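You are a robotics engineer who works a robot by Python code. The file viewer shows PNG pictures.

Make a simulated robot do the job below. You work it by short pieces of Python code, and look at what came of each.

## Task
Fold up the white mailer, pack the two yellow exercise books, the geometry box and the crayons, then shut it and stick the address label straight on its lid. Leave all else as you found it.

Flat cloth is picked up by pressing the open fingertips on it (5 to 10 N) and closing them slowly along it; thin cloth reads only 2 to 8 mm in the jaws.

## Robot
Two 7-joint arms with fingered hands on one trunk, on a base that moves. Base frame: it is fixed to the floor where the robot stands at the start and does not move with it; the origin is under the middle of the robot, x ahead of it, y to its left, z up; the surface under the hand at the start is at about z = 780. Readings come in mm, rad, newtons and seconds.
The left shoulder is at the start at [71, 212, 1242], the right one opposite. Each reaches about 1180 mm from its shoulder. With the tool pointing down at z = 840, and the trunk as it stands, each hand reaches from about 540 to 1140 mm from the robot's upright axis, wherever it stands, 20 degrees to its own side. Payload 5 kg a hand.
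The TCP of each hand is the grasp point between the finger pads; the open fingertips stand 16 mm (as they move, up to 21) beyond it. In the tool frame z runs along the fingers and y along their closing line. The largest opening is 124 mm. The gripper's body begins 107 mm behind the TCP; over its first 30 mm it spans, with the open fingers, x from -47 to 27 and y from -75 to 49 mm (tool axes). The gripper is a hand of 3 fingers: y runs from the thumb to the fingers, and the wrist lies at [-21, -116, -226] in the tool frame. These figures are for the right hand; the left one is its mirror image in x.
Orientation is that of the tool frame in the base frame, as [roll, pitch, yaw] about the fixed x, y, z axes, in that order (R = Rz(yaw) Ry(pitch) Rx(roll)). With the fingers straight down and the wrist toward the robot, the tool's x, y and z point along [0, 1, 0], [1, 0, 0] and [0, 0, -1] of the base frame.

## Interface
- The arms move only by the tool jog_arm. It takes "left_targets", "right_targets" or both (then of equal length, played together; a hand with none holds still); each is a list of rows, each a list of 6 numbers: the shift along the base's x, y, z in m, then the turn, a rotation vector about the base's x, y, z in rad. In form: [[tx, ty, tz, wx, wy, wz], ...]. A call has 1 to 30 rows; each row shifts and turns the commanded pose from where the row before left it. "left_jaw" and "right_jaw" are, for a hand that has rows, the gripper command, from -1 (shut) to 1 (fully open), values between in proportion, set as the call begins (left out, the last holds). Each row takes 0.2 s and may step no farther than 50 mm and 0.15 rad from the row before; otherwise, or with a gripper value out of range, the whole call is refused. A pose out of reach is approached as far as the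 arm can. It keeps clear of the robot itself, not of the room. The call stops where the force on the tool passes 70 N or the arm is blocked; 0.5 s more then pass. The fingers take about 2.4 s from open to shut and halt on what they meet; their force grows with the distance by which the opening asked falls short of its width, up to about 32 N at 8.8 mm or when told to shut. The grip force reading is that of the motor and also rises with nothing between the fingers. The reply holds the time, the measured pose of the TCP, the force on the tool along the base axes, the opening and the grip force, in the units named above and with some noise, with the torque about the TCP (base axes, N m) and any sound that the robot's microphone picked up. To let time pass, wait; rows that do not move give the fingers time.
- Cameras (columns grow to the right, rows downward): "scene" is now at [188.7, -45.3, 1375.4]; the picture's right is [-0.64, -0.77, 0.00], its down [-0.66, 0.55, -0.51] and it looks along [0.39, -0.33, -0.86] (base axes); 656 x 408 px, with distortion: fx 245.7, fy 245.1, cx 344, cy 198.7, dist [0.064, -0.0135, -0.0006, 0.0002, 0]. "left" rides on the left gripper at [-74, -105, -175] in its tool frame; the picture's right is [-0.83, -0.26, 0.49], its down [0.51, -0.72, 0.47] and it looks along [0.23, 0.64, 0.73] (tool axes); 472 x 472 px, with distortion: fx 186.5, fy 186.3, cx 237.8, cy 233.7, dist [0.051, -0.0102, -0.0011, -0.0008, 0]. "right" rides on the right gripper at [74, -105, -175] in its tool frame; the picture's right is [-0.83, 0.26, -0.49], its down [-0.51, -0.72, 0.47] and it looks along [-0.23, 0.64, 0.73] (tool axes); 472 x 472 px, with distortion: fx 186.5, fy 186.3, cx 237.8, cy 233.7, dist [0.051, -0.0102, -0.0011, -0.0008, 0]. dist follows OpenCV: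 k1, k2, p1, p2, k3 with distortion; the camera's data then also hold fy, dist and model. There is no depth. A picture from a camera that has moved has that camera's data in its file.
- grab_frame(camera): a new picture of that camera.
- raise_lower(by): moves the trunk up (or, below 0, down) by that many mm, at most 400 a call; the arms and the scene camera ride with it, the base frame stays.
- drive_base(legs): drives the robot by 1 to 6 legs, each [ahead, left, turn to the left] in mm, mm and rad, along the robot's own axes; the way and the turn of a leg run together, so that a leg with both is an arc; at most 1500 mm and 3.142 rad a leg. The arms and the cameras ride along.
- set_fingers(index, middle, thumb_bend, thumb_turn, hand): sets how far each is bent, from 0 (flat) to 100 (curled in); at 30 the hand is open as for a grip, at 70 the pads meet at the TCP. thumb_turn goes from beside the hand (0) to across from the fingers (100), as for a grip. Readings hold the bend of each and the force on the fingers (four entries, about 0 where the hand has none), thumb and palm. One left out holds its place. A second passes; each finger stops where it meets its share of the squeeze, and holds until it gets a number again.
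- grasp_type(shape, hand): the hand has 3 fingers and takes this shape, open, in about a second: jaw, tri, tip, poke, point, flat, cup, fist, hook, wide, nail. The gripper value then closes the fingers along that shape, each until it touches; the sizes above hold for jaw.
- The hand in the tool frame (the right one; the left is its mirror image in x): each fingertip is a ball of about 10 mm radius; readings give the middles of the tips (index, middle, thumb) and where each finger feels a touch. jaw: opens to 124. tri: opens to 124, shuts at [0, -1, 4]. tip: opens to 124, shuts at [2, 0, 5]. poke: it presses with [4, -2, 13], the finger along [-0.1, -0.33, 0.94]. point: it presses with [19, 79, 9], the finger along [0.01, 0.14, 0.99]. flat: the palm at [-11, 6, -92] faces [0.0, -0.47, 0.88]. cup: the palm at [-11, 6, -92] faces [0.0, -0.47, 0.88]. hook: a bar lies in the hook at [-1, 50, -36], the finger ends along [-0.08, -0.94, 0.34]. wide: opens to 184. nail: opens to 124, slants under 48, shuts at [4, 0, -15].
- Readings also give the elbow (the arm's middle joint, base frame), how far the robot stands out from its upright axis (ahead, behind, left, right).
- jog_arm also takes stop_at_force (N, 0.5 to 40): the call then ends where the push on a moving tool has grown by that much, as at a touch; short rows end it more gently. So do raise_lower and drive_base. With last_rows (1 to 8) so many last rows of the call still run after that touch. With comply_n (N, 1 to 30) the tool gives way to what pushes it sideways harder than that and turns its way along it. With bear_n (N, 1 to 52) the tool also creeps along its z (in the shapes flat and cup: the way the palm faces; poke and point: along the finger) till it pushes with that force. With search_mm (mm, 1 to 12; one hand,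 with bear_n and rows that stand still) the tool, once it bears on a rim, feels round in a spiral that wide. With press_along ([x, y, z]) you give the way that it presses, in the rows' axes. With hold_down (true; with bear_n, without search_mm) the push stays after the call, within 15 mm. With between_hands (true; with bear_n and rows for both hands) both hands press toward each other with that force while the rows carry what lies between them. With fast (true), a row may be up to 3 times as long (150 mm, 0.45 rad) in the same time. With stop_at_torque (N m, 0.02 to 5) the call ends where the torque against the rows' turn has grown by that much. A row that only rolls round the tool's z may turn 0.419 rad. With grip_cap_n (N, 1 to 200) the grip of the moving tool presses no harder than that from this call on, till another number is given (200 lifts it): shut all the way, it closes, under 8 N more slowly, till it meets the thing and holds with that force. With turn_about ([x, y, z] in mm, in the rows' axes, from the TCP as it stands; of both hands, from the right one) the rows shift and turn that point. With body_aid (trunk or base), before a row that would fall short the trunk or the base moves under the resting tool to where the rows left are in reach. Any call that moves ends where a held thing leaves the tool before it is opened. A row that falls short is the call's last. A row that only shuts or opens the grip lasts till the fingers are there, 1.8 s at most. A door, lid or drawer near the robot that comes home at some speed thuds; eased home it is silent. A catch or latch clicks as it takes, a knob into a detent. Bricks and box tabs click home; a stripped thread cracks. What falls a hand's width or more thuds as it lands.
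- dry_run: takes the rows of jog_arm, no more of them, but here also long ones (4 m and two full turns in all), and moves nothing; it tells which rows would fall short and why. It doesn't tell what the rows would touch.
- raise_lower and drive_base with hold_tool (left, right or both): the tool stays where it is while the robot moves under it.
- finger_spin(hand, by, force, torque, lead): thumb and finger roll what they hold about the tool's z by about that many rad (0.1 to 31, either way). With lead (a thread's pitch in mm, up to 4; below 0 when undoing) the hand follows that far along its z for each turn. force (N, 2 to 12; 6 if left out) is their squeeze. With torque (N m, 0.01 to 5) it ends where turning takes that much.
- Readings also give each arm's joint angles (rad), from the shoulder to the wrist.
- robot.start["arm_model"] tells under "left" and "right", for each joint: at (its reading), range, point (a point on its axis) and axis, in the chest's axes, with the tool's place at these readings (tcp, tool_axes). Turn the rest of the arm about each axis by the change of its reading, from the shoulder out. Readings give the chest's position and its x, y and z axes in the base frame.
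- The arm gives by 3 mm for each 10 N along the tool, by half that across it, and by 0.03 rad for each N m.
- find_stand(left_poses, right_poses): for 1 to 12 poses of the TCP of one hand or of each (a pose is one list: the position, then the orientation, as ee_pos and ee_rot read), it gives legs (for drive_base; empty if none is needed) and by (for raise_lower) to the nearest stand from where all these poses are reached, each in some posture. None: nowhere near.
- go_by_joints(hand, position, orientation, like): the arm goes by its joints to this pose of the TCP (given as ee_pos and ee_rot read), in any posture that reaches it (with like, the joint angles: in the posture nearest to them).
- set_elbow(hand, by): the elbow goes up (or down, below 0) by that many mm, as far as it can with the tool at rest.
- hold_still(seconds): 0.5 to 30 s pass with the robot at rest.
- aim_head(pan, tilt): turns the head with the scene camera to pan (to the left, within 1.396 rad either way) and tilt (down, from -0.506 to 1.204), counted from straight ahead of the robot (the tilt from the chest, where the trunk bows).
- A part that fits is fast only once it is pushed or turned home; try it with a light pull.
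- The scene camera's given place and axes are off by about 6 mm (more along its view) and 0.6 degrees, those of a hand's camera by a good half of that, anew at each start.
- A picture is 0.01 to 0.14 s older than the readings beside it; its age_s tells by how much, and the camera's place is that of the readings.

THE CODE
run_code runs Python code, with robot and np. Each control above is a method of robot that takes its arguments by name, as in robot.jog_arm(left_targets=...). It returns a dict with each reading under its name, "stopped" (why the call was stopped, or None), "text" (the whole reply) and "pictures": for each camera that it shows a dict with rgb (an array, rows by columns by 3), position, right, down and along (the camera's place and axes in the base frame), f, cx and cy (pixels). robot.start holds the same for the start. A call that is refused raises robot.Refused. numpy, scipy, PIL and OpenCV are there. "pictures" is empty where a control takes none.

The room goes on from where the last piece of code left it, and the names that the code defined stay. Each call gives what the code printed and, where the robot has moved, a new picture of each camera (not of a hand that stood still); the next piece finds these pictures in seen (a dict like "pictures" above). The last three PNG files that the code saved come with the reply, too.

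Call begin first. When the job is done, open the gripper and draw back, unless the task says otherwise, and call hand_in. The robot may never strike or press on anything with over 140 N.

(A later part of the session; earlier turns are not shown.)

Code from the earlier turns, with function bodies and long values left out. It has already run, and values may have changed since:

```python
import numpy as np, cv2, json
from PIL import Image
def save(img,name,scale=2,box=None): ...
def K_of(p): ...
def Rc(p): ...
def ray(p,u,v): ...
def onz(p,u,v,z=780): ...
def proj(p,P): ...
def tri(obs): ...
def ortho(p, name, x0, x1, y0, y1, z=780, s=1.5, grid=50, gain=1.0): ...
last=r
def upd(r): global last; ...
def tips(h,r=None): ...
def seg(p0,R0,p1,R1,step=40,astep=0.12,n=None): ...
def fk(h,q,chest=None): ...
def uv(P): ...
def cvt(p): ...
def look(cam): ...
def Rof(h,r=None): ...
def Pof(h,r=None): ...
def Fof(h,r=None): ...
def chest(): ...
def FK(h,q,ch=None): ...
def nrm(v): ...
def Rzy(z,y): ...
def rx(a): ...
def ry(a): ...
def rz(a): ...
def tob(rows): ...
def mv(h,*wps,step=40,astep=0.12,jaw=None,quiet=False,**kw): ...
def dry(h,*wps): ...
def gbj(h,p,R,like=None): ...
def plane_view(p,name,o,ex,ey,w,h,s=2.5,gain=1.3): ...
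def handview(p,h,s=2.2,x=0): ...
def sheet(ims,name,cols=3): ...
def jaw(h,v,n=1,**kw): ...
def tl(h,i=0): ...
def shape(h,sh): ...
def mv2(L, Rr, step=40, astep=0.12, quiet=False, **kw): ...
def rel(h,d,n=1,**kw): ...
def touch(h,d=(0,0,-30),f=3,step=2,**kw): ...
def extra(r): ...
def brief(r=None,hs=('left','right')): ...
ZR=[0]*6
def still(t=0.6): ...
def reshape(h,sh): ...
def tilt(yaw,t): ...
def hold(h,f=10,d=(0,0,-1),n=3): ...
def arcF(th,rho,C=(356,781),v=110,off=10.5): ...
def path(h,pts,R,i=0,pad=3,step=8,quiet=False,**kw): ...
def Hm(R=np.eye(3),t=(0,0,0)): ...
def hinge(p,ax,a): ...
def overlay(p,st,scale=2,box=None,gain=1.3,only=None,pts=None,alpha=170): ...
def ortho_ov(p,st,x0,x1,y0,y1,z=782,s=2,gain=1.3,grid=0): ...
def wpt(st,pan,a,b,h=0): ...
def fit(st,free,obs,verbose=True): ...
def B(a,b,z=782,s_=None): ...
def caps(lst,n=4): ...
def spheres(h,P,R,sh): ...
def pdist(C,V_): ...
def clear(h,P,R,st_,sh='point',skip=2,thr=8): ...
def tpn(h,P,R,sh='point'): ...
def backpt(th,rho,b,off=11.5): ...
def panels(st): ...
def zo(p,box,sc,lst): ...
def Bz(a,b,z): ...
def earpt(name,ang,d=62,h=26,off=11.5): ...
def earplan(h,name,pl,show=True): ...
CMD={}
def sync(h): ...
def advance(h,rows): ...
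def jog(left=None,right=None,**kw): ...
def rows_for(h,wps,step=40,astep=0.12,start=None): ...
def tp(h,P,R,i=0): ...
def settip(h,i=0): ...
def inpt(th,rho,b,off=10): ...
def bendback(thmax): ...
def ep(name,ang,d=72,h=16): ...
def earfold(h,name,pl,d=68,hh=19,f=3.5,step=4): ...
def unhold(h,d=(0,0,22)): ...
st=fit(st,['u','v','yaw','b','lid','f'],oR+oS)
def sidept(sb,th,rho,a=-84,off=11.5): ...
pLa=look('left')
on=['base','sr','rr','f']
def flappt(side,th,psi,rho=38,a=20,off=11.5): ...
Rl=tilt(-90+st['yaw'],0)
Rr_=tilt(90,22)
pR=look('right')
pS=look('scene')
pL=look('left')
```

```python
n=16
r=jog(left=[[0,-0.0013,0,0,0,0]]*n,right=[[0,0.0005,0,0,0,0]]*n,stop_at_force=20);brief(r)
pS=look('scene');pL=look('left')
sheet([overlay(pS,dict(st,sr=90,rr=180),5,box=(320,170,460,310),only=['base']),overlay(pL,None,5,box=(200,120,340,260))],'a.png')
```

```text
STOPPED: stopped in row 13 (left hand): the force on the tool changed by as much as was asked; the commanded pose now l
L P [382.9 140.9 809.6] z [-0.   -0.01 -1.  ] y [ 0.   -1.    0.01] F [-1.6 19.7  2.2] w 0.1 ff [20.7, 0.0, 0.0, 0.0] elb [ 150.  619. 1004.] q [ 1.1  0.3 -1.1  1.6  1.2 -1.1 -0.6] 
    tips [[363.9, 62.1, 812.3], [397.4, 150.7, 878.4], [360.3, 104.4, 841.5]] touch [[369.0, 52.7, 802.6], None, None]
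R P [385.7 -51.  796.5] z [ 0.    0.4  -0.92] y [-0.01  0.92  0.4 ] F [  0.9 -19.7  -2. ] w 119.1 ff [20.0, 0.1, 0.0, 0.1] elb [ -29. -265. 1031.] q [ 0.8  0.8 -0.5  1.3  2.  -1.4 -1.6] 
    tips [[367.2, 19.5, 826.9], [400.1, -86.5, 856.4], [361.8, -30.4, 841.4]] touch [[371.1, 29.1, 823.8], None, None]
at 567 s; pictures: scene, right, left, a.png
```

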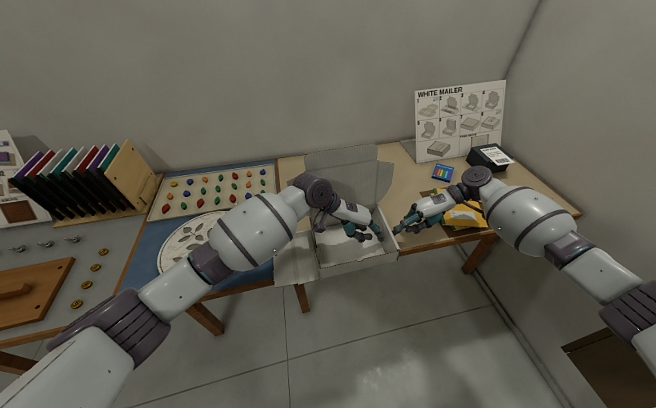

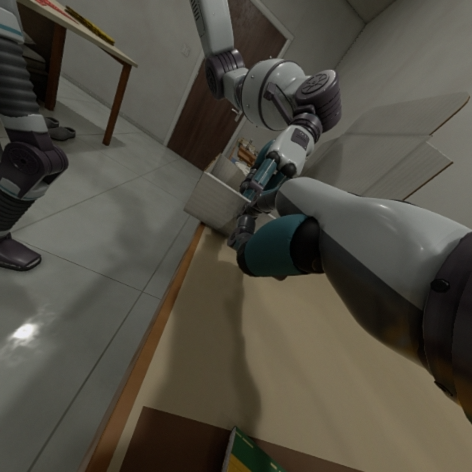

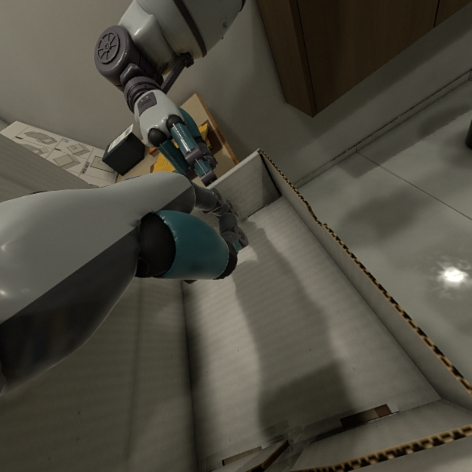

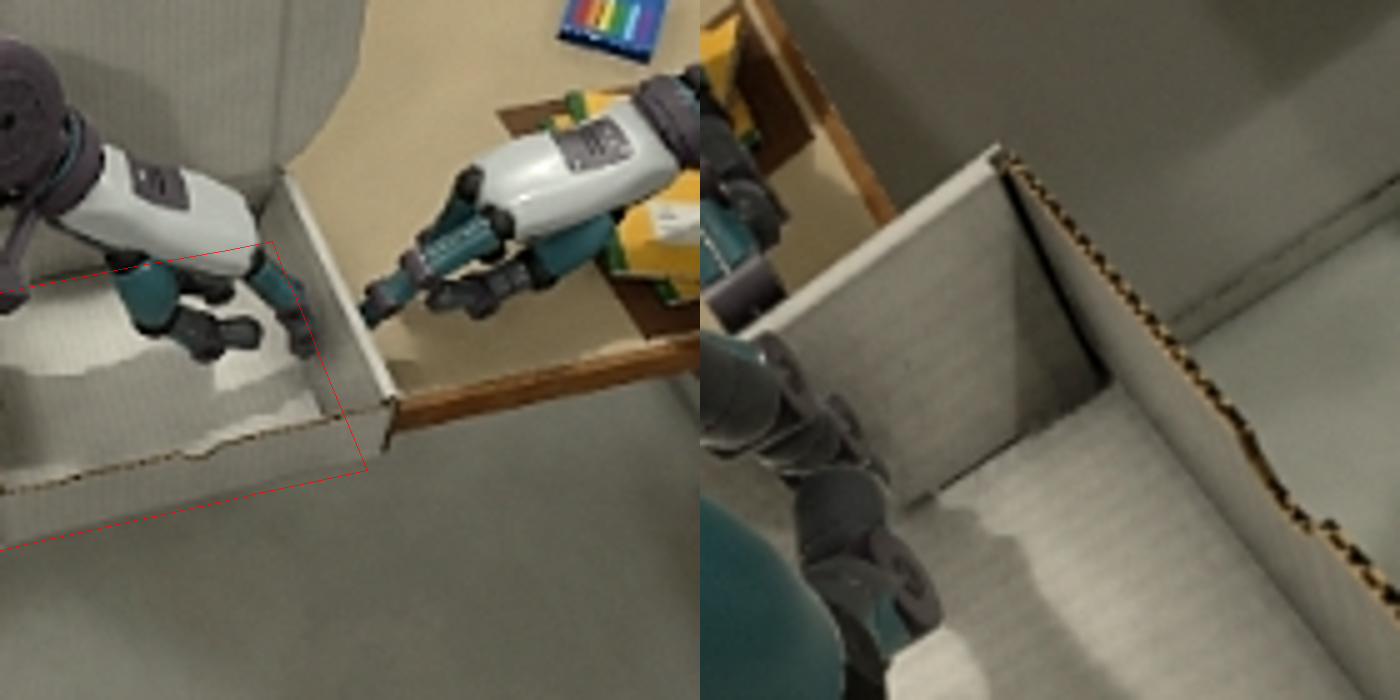

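```python
def avg(cam,n=4):
    ps=[look(cam) for _ in range(n)];p=dict(ps[-1]);p['rgb']=np.mean([q['rgb'] for q in ps],0).astype(np.uint8);return p
pL=avg('left')
def enh(p,box,sc,g=2.0):
    im=Image.fromarray(np.clip(np.array(p['rgb'])*float(g),0,255).astype(np.uint8)).crop(box);return im.resize((int(im.width*sc),int(im.height*sc)),Image.LANCZOS)
enh(pL,(215,135,315,245),10).save('a.png')
enh(pL,(170,130,472,472),3.5).save('b.png')
print(last['text'])
```

```text
time: 566.4
left_ee_pos: [407.5, -19.9, 809.6]
left_ee_rot: [3.134, 0.004, -0.399]
left_contact_force: [6.2, 18.8, 2.2]
left_ft_torque: [-0.13, 0.1, -0.42]
left_grip_width: 0.1
left_grasp_force: 0.1
left_shape: point
left_bend: [27.0, 100.0, 100.0, 86.0]
left_finger forces: [20.7, 0.0, 0.0, 0.0, 0.0, 0.0]
left_fingertips: [[-19.2, 78.8, -2.0], [14.3, -9.2, -68.9], [-22.8, 36.7, -31.5]]
left_touch: [[-14.1, 88.1, 7.7], -, -]
left_joint angles: [1.126, 0.323, -1.103, 1.559, 1.201, -1.136, -0.607]
left_elbow: [380.3, 511.2, 1004.3]
right_ee_pos: [335.1, -197.7, 796.5]
right_ee_rot: [2.734, 0.005, 2.747]
right_contact_force: [-6.9, -18.5, -2.0]
right_ft_torque: [0.37, -0.14, 0.11]
right_grip_width: 119.1
right_grasp_force: 0.0
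right_shape: point
right_bend: [29.0, 100.0, 100.0, 87.0]
right_finger forces: [20.0, 0.1, 0.0, 0.1, 0.0, 0.1]
right_fingertips: [[17.9, 77.0, 0.0], [-14.4, -8.9, -69.0], [23.5, 37.0, -33.1]]
right_touch: [[13.9, 84.5, 6.7], -, -]
right_joint angles: [0.757, 0.833, -0.489, 1.307, 1.979, -1.426, -1.62]
right_elbow: [-130.6, -232.6, 1031.0]
left joints allow a turn about the tool's z of: [2.618, -2.793]
right joints allow a turn about the tool's z of: [4.014, -1.745]
trunk travel left (down, up): [-505.0, 58.0]
robot x, y, heading: [-112.3, 358.6, -0.408]
stands out: [710.0, 260.0, 423.0, 660.0]
chest position: [-83.0, 350.6, 1324.9]
chest axes: [[0.8696, -0.3741, -0.3221], [0.3952, 0.9186, -0.0001], [0.296, -0.1272, 0.9467]]
head pan, tilt: [-0.199, 0.799]
stops so far: 2
stopped in row 13 (left hand): the force on the tool changed by as much as was asked; the commanded pose now lies on the row's line, as far along as the tool got
at 567 s; pictures: a.png, b.png
```

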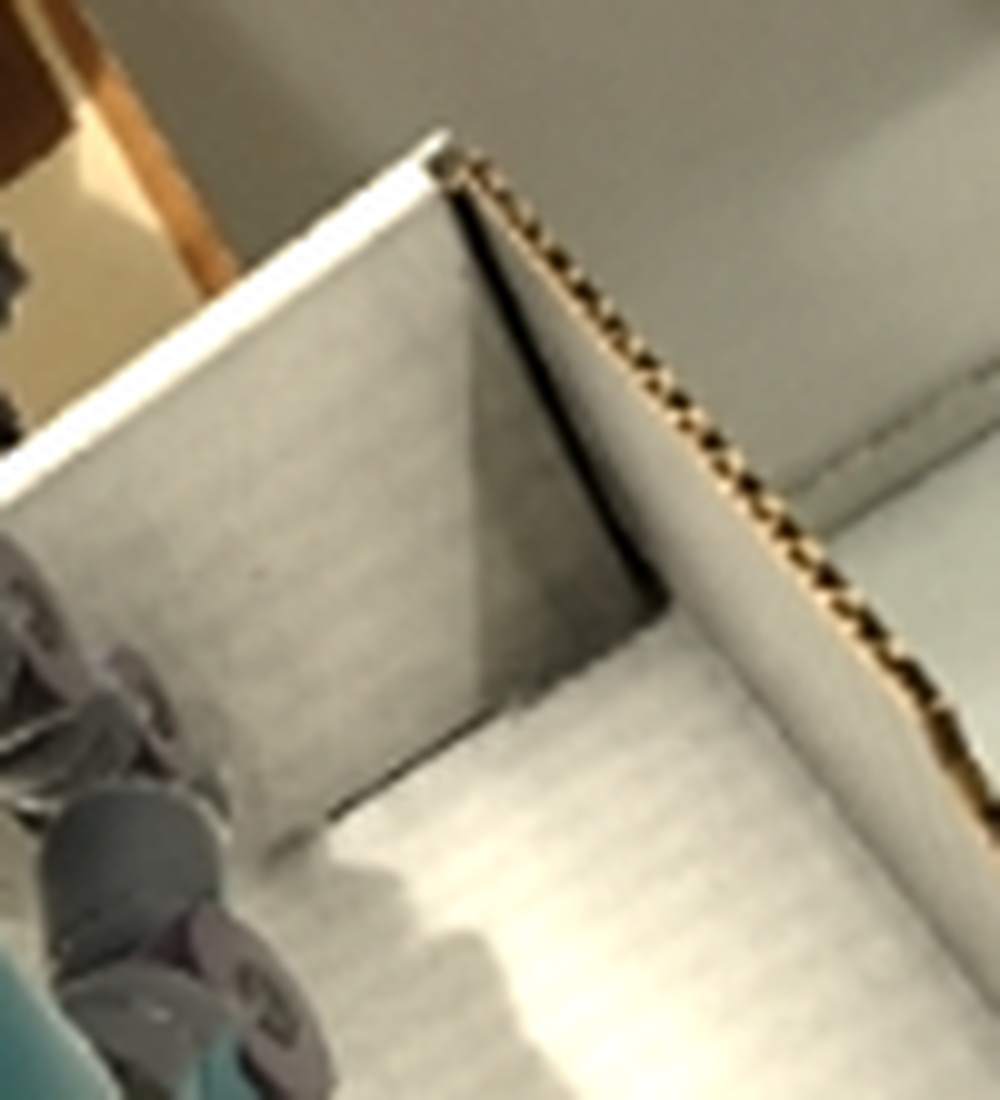

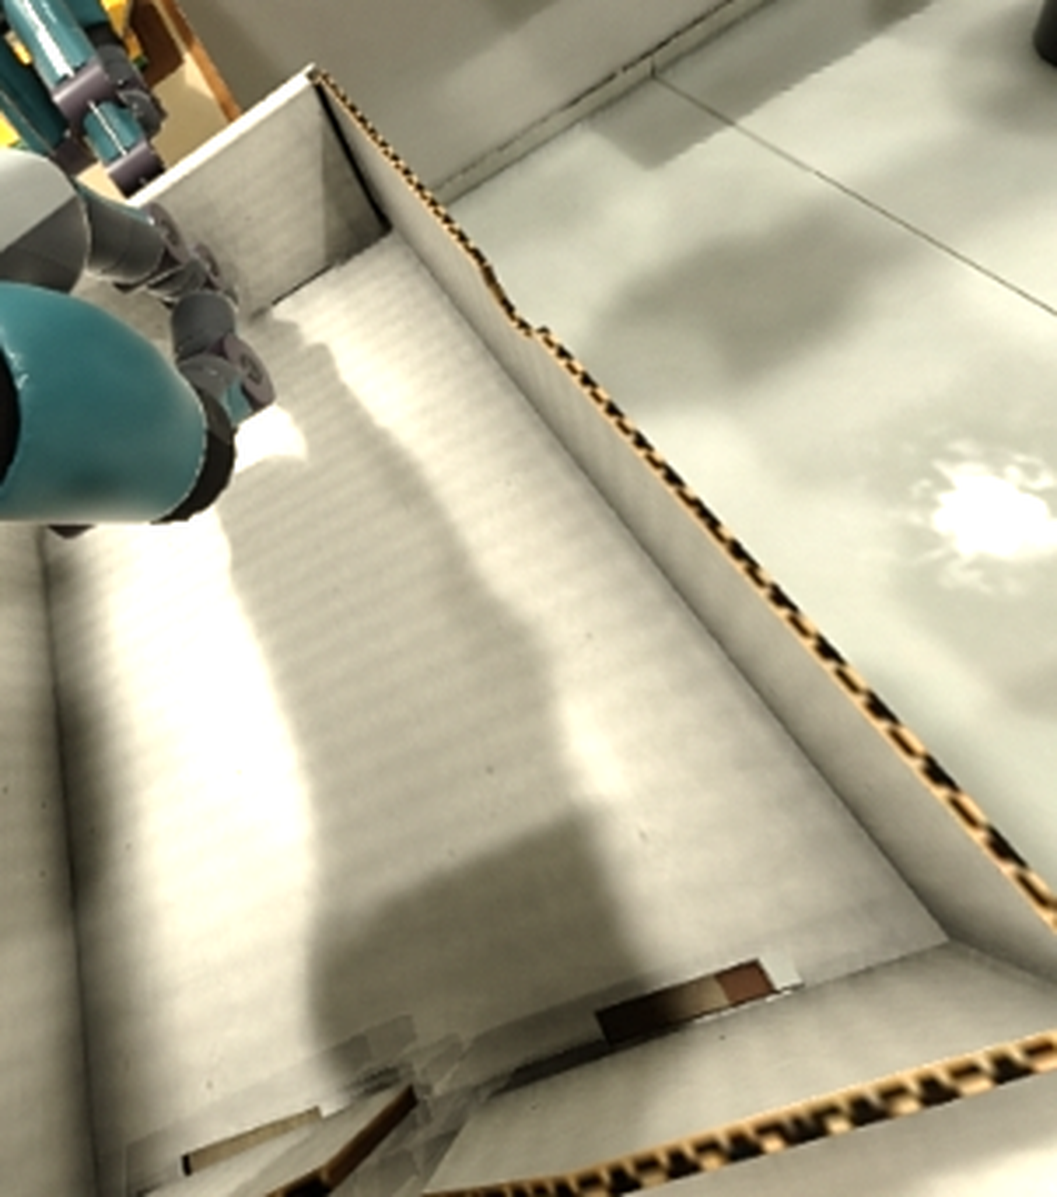

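```python
o1=zo(pL,(170,130),3.5,[(947,940,'base',-95,120),(790,957,'base',-68,113.5),(596,1013,'base',-32,113.5),(320,1108,'base',32,113.5),(181,1157,'base',68,113.5),(531,333,'f',-156.5,11),(492,278,'f',-156.5,-11),(415,1088,'ebl',101,208.5)])+zo(pL,(215,135),10,[(455,175,'f',-156.5,-117.5)])
sL=fit(dict(st,v=155,sr=90,rr=165,f=90,b=89,ebl=93),['u','v','z','yaw','roll','pitch','ebl'],o1)
def toB(P,s_): return (np.linalg.inv(panels(s_)[1]['base'])@np.r_[P,1])[:3]
def hitB(p,u_,v_,s_,axis,val):
    o,d=ray(p,u_,v_);M=np.linalg.inv(panels(s_)[1]['base']);o=(M@np.r_[o,1])[:3];d=M[:3,:3]@d
    return (o+d*(val-o[axis])/d[axis]).round(1)
z10=lambda x,y:(215+(x+.5)/10-.5,135+(y+.5)/10-.5)
for nm,xy in [('flap corner',(655,615)),('flap edge',(540,690)),('tab a',(520,708)),('tab b',(330,825)),('wall/floor',(670,605))]: print(nm,hitB(pL,*z10(*xy),sL,2,0))
print('strip outer',hitB(pL,*z10(443,132),sL,0,-95),'strip inner',hitB(pL,*z10(440,195),sL,0,-92))
for h in ('left','right'): print(h,toB(Pof(h)+Rof(h)@np.array(last[h+'_touch'][0]),sL).round(1))
overlay(pL,sL,3.5,box=(170,130,472,472),gain=2,alpha=110).save('a.png')
```

```text
{'u': 383.0, 'v': 158.5, 'z': 792.6, 'yaw': 1.9, 'roll': -1.4, 'pitch': -1.3, 'ebl': 91.8} res [ 3.5  1.9 -5.1 -2.2 -1.1 -0.8 -0.7  0.1  0.2  0.7  1.4  1.6 -2.9 -0.8  2.6 -0.3  0.2  0.1]
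flap corner [-91.3 -97.6   0. ]
flap edge [-73.  -97.2   0. ]
tab a [-69.3 -96.3   0. ]
tab b [-38.  -96.8   0. ]
wall/floor [-93.7 -97.6  -0. ]
strip outer [ -95.  -113.6   69.8] strip inner [ -92.  -115.8   61.9]
left [ -17.3 -105.5    7.8]
right [ -15.4 -129.7   28.4]
at 567 s; pictures: a.png
```

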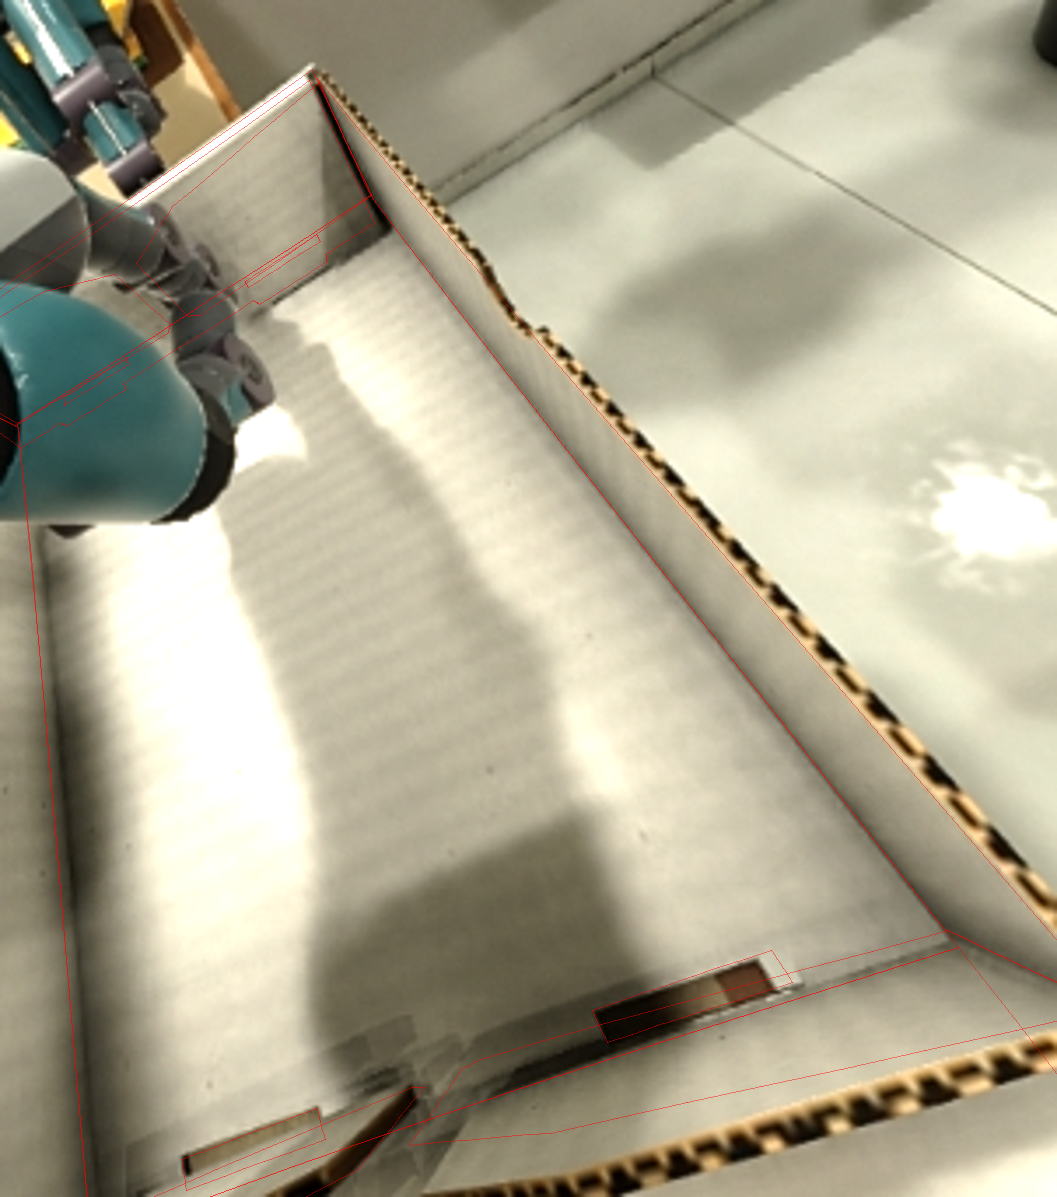

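```python
sheet([enh(pLa,(110,40,230,150),6,1.6),enh(pL,(230,185,290,230),12,2.0)],'a.png')
pS=avg('scene');enh(pS,(335,195,405,275),12,1.5).save('b.png')
```

```text
at 567 s; pictures: a.png, b.png
```

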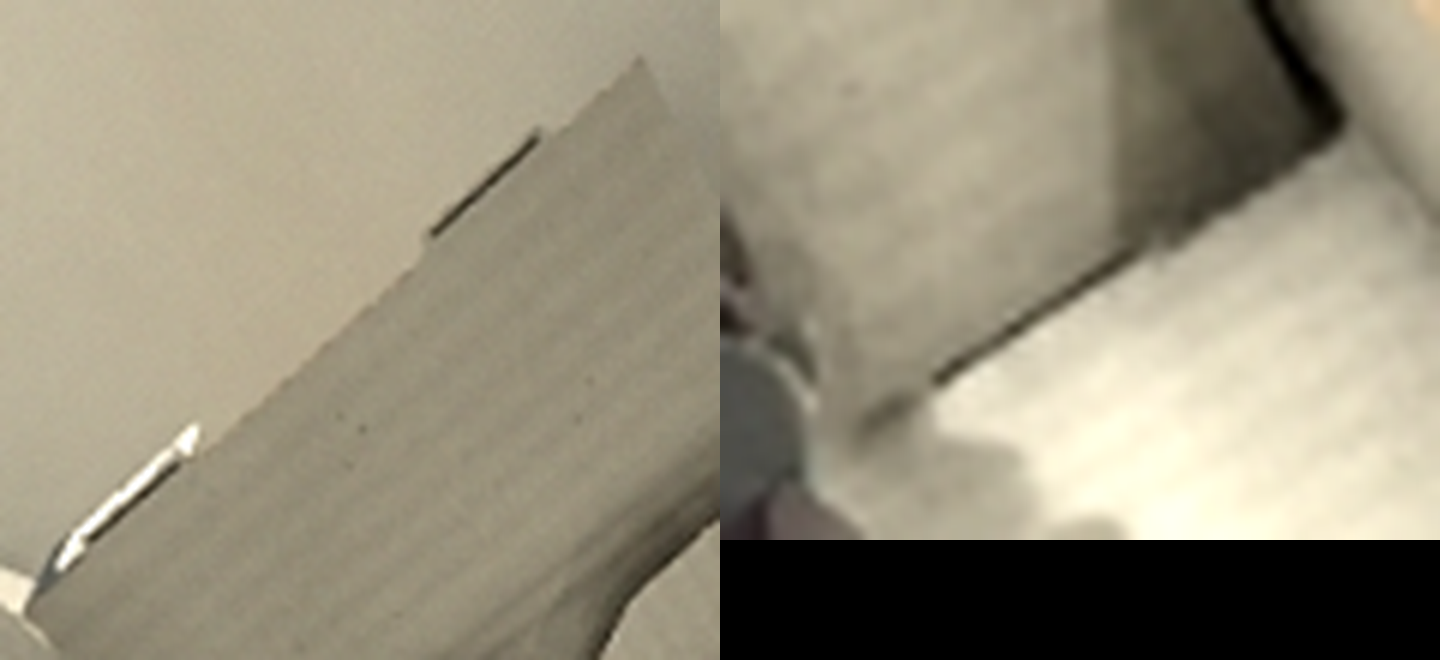

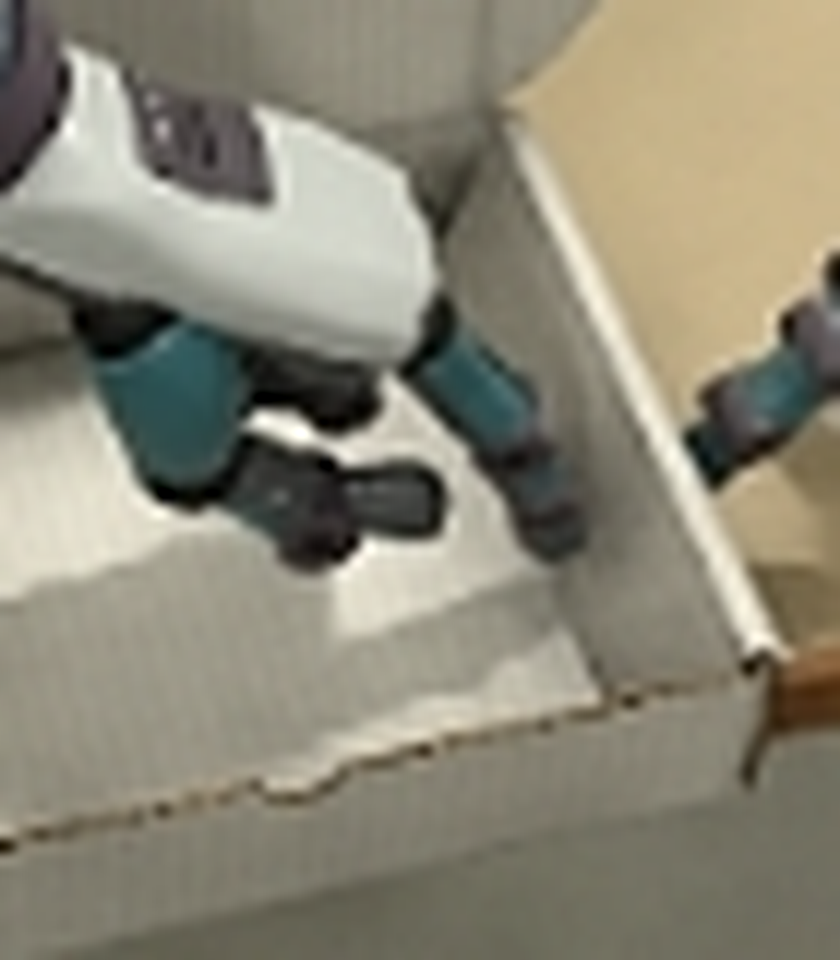

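```python
pR=avg('right')
enh(pS,(265,135,415,295),7,1.3).save('a.png')
enh(pR,(160,110,310,260),7,1.6).save('b.png')
```

```text
at 567 s; pictures: a.png, b.png
```

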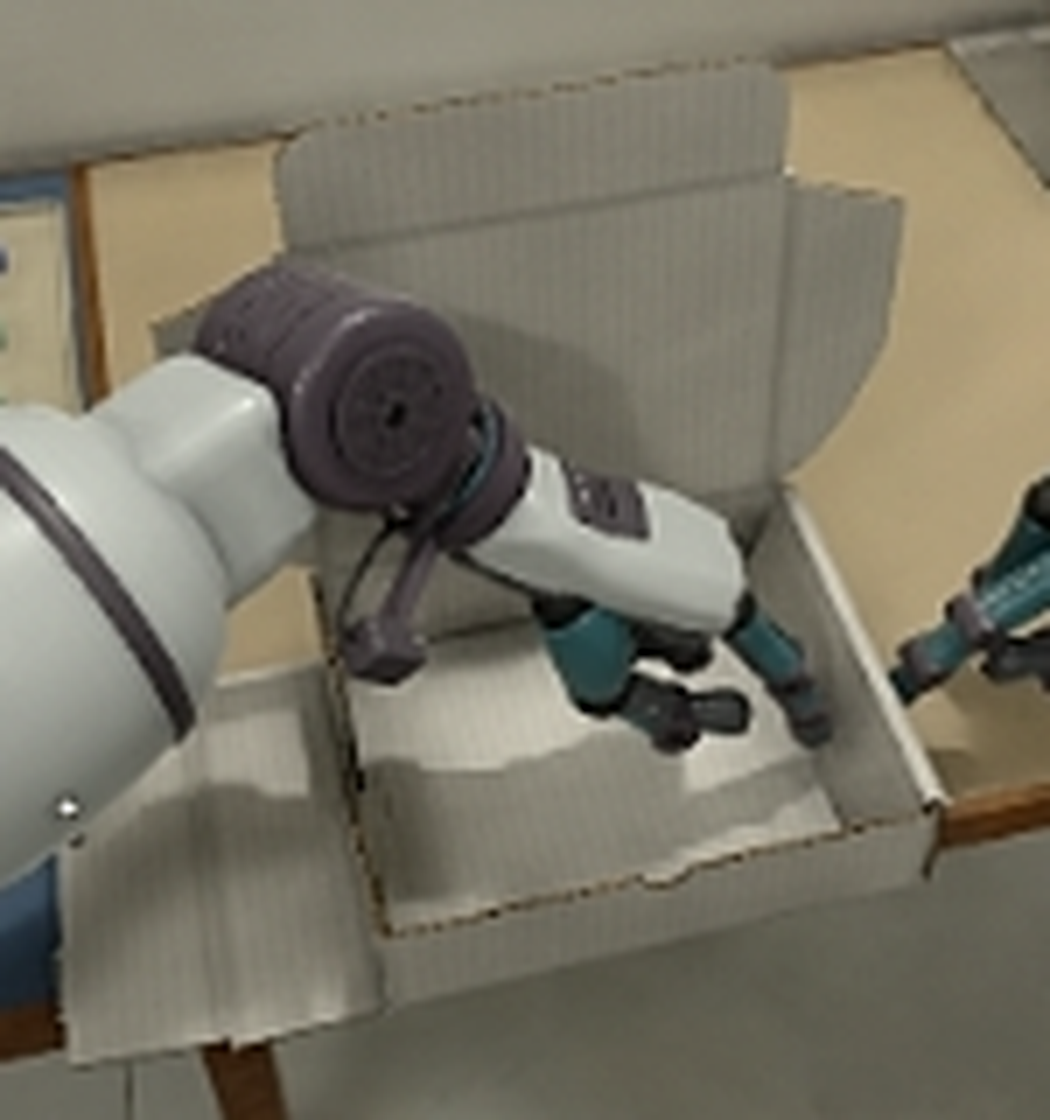

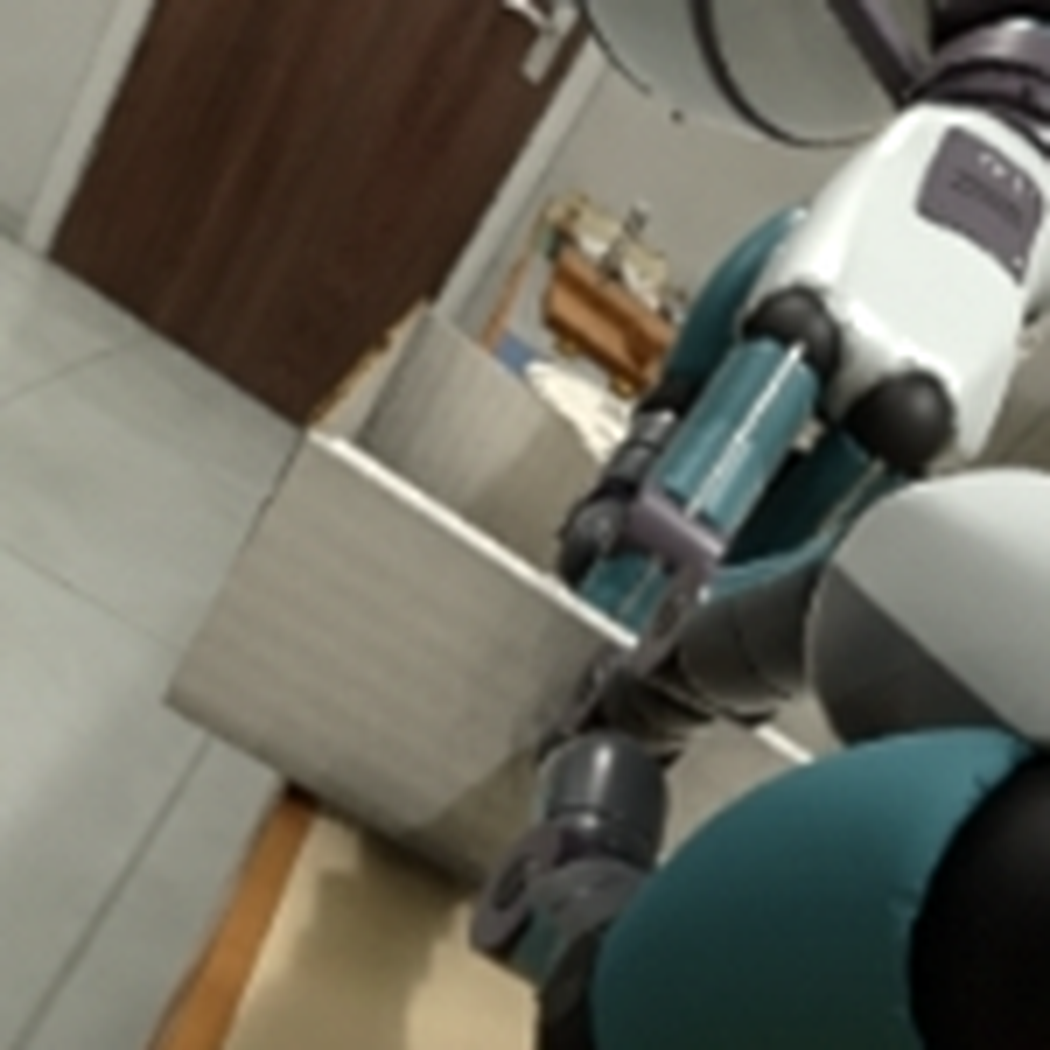

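```python
r=still(0.6); brief()
ps=avg('scene'); pl=avg('left'); pr=avg('right')
save(ps['rgb'],'s.png',2); save(pl['rgb'],'l.png',2); save(pr['rgb'],'r.png',2)
import dis
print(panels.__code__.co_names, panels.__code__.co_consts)
```

```text
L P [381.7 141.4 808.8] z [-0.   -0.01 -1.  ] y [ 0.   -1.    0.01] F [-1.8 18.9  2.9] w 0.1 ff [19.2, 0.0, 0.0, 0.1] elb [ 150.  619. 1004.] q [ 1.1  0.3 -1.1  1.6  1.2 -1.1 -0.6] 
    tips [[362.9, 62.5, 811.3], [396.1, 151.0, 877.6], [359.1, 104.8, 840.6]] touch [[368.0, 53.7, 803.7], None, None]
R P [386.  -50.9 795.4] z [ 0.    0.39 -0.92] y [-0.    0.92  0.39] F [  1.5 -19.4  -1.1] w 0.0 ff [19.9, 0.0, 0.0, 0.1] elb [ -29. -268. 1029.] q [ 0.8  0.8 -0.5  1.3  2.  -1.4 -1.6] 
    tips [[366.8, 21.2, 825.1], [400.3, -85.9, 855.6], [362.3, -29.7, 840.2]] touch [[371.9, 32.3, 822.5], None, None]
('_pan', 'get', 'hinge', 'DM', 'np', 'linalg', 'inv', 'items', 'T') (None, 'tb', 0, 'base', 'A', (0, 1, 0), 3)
at 567 s; pictures: scene, right, s.png, l.png, r.png
```

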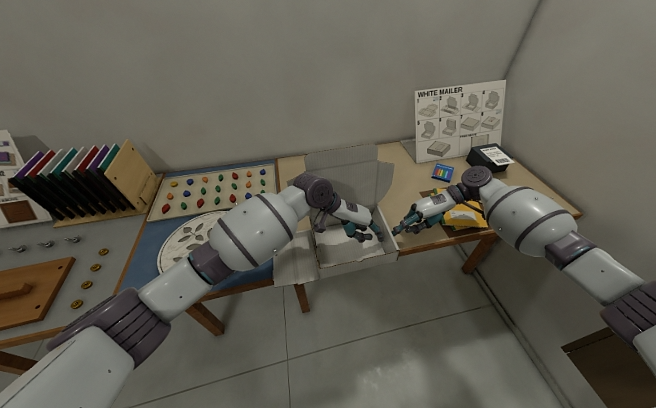

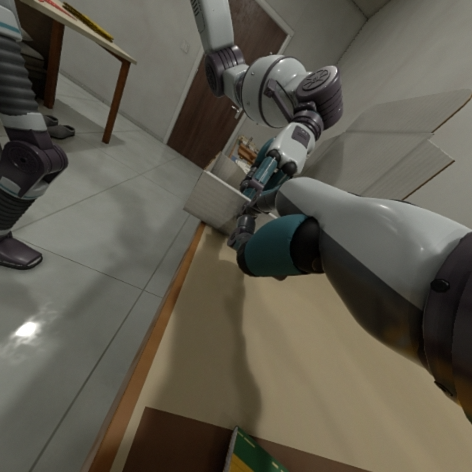

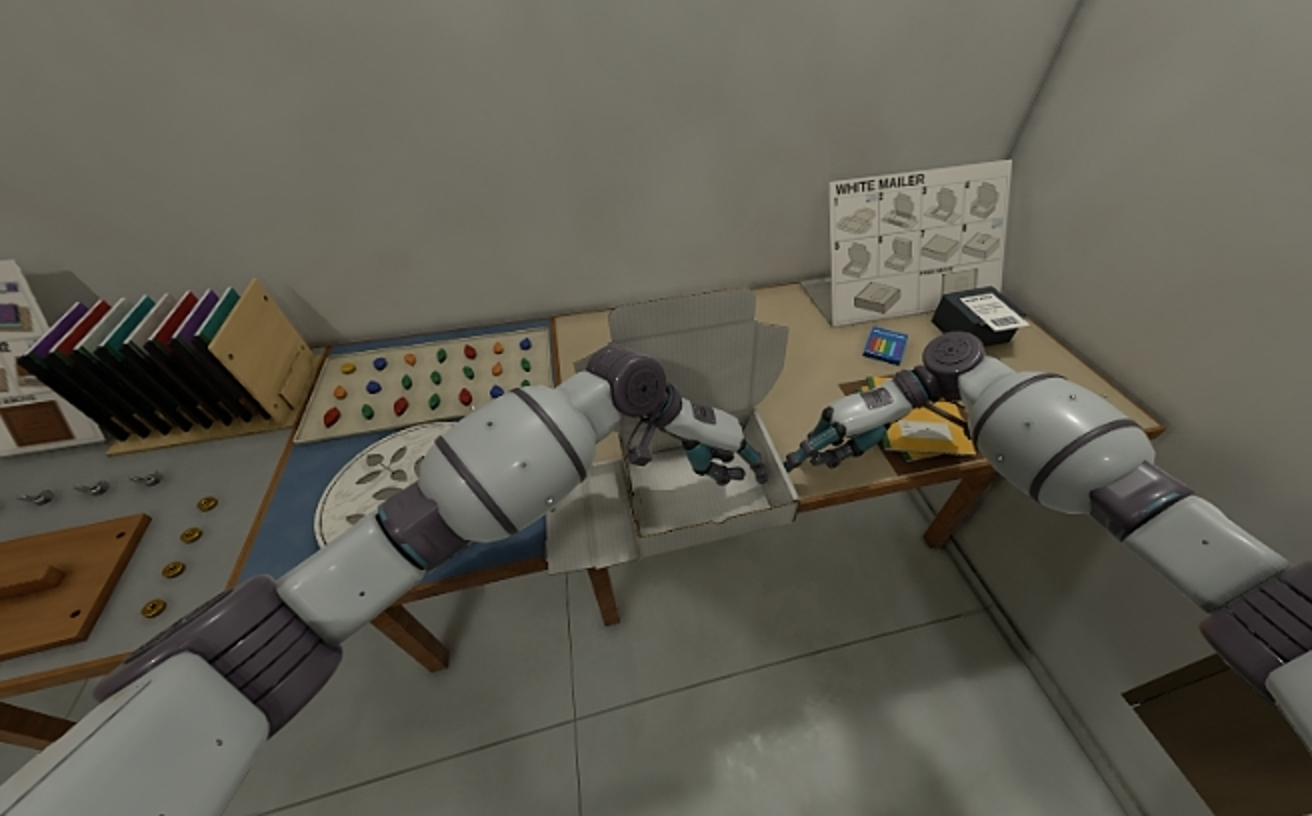

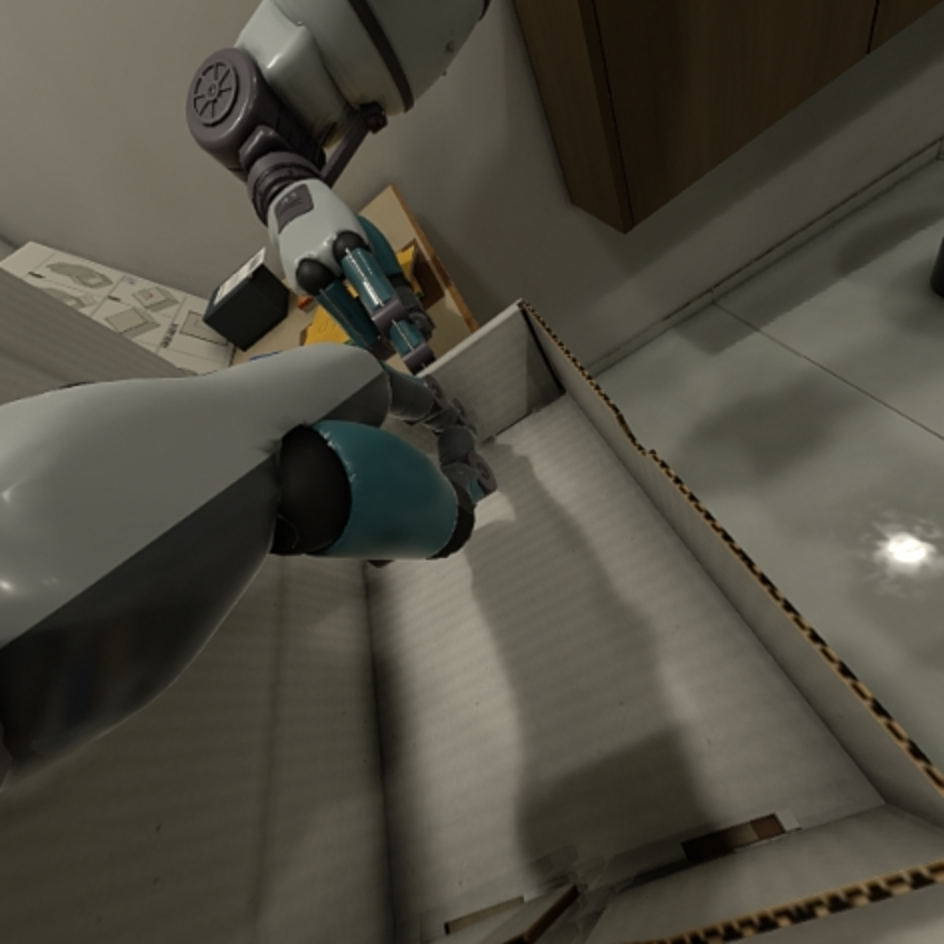

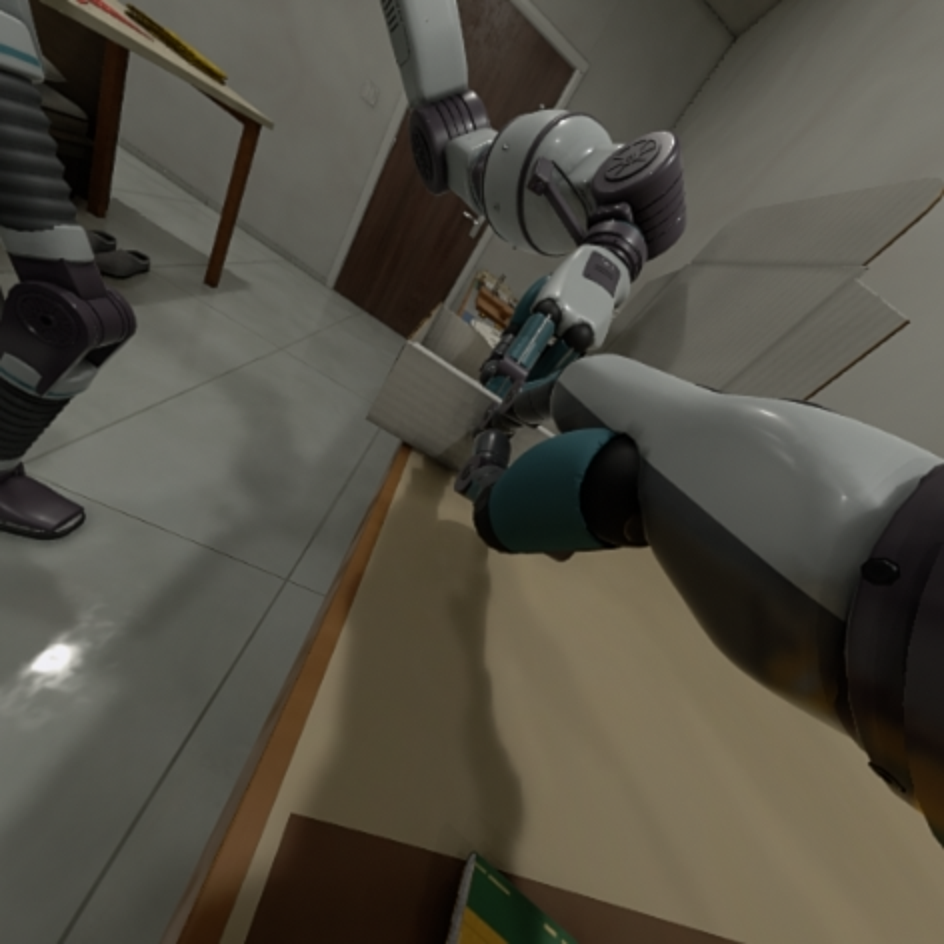

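```python
def gap():
    return tl('left')-tl('right')
for i in range(3):
    r=jog(left=[[0,-0.001,0.0012,0,0,0],[0,-0.001,0.0012,0,0,0],ZR,ZR] if False else None) if False else None
    break
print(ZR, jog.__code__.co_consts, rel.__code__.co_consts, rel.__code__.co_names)
print(CMD)
print(last.keys() if isinstance(last,dict) else type(last))
print(last['text'] if isinstance(last,dict) and 'text' in last else '')
```

```text
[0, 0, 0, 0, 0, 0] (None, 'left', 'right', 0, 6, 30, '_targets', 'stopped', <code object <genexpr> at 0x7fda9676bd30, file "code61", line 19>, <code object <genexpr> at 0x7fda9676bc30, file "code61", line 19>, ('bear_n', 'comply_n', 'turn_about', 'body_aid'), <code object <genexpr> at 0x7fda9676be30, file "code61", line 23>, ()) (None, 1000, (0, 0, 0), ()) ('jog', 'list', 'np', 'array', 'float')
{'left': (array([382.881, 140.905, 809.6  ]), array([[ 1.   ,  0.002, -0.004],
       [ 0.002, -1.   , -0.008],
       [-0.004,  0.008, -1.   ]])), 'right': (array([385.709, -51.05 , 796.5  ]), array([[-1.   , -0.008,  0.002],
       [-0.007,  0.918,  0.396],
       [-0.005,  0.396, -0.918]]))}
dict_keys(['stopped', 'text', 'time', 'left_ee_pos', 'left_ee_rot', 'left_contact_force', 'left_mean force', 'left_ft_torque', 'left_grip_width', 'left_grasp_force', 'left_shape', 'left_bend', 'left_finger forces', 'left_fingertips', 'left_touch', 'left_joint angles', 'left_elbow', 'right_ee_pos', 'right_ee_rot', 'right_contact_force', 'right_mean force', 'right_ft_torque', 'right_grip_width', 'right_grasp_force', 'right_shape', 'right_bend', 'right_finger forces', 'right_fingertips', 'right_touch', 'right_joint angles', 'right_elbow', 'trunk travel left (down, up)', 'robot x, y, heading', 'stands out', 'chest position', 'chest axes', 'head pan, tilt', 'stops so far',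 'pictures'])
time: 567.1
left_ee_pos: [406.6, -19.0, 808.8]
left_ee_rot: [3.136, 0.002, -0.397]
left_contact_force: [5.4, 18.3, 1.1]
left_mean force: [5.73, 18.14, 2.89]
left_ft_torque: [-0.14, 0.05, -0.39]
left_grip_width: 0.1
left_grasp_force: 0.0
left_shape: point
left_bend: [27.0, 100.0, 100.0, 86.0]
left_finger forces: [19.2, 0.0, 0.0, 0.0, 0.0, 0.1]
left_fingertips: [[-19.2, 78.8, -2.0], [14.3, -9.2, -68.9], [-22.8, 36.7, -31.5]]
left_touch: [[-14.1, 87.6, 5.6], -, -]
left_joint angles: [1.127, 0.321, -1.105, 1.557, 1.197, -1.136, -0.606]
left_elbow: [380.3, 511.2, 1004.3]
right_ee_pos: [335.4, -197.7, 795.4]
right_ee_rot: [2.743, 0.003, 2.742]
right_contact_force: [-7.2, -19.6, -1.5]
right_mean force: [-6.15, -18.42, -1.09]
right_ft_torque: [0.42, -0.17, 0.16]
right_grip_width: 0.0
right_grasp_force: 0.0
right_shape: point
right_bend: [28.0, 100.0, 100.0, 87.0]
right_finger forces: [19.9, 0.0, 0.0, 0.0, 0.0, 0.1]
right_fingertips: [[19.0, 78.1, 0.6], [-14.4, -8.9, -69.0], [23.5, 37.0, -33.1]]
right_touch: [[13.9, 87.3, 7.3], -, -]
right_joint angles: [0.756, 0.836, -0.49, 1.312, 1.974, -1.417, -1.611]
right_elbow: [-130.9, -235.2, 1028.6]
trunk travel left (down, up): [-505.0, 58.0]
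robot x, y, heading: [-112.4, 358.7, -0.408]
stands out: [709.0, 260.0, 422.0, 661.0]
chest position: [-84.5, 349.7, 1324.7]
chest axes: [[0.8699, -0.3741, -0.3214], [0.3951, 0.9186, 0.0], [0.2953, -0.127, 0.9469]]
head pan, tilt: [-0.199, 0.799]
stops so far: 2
at 567 s; pictures: none, as the robot has not moved
```

```python
def snd(r):
    return [l for l in r['text'].split('\n') if any(k in l.lower() for k in ('sound','click','heard','thud','crack'))]
def rep(r):
    print(np.round(tl('left'),1),np.round(tl('right'),1),'gap',np.round(tl('left')-tl('right'),1),'FL',np.round(Fof('left'),1),'FR',np.round(Fof('right'),1),r['stopped'],snd(r))
for i in range(5):
    r=jog(left=[[0,-0.0008,0.0008,0,0,0],ZR,ZR],right=[[0,0.0005,-0.0006,0,0,0],ZR,ZR])
    rep(r)
    if abs(Fof('left')[1])>31 or snd(r): break
pl=avg('left'); save(pl['rgb'],'l.png',5,box=(190,130,330,270))
```

```text
[-18.1  78.3  -0.1] [19.  78.1  0.6] gap [-37.1   0.2  -0.7] FL [-0.9 18.8  2.1] FR [  0.7 -19.9  -1. ] None []
[-18.6  76.9  -0.2] [19.  78.1  0.6] gap [-37.6  -1.2  -0.8] FL [-2.3 16.4  0.9] FR [  2.4 -18.2   0.1] None []
[-18.9  75.9  -0.6] [18.5 78.9 -0.8] gap [-37.4  -3.    0.2] FL [-1.5 16.2  0.2] FR [  1.5 -16.8   1.1] None []
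[-19.2  76.6  -0.7] [18.9 78.5  0.3] gap [-38.1  -1.9  -1. ] FL [-1.2 16.4 -0.9] FR [  0.6 -16.2   1.4] None []
[-19.   79.7  -0.7] [18.9 80.1 -0.4] gap [-37.9  -0.4  -0.3] FL [ 0.1 13.8 -1.4] FR [  1.1 -14.7   1.5] None []
at 573 s; pictures: scene, right, left, l.png
```

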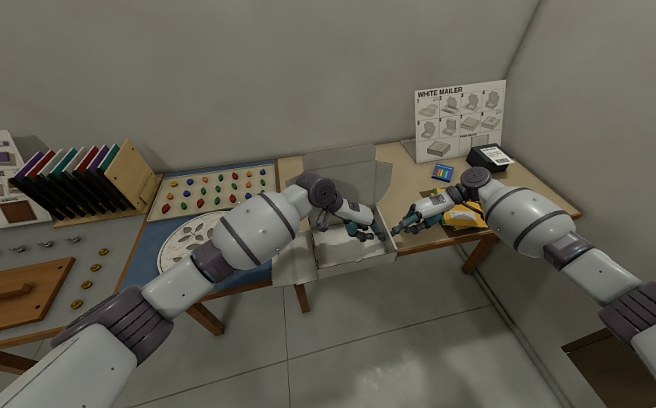

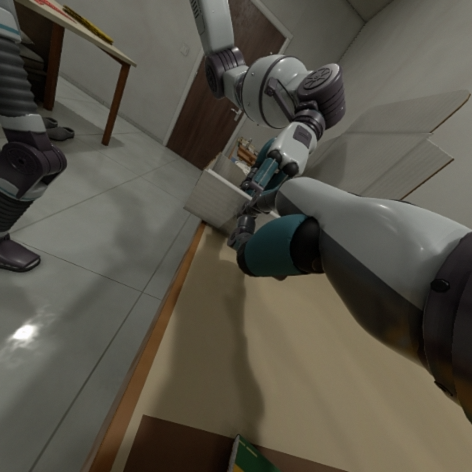

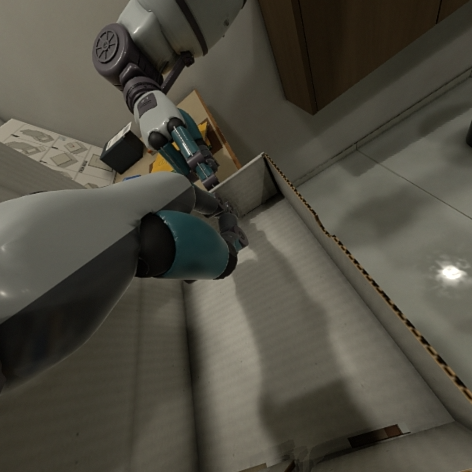

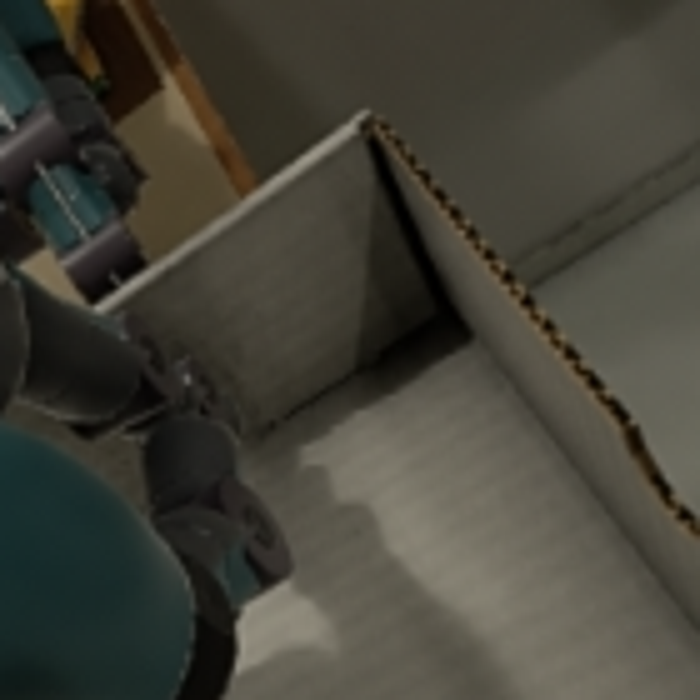

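```python
def rep(r):
    a=np.array(tips('left')[0]); b=np.array(tips('right')[0])
    print(np.round(a,1),np.round(b,1),'gap',np.round(a-b,1),'FL',np.round(Fof('left'),1),'FR',np.round(Fof('right'),1),r['stopped'],snd(r))
for i in range(10):
    r=jog(left=[[0,-0.0008,0.0003,0,0,0],ZR,ZR],right=[[0,0.0006,-0.0003,0,0,0],ZR,ZR])
    rep(r)
    if abs(Fof('left')[1])>24 or snd(r): break
print(r['text'][:300])
pl=avg('left'); save(pl['rgb'],'l.png',5,box=(190,130,330,270))
```

```text
[364.8  55.9 813.9] [365.8  25.7 826.4] gap [ -1.   30.2 -12.5] FL [-0.6 14.5 -3.1] FR [ -0.4 -14.4   2.6] None ['heard: click, click']
time: 573.9
left_ee_pos: [405.4, -24.3, 812.0]
left_ee_rot: [-3.137, 0.001, -0.391]
left_contact_force: [5.1, 13.6, -3.1]
left_mean force: [5.14, 13.22, -3.7]
left_ft_torque: [0.18, -0.13, -0.23]
left_grip_width: 0.0
left_grasp_force: 0.0
left_shape: point
left_bend: [27.0, 100.0, 100.0, 86.0]
left_
at 574 s; pictures: scene, l.png
```

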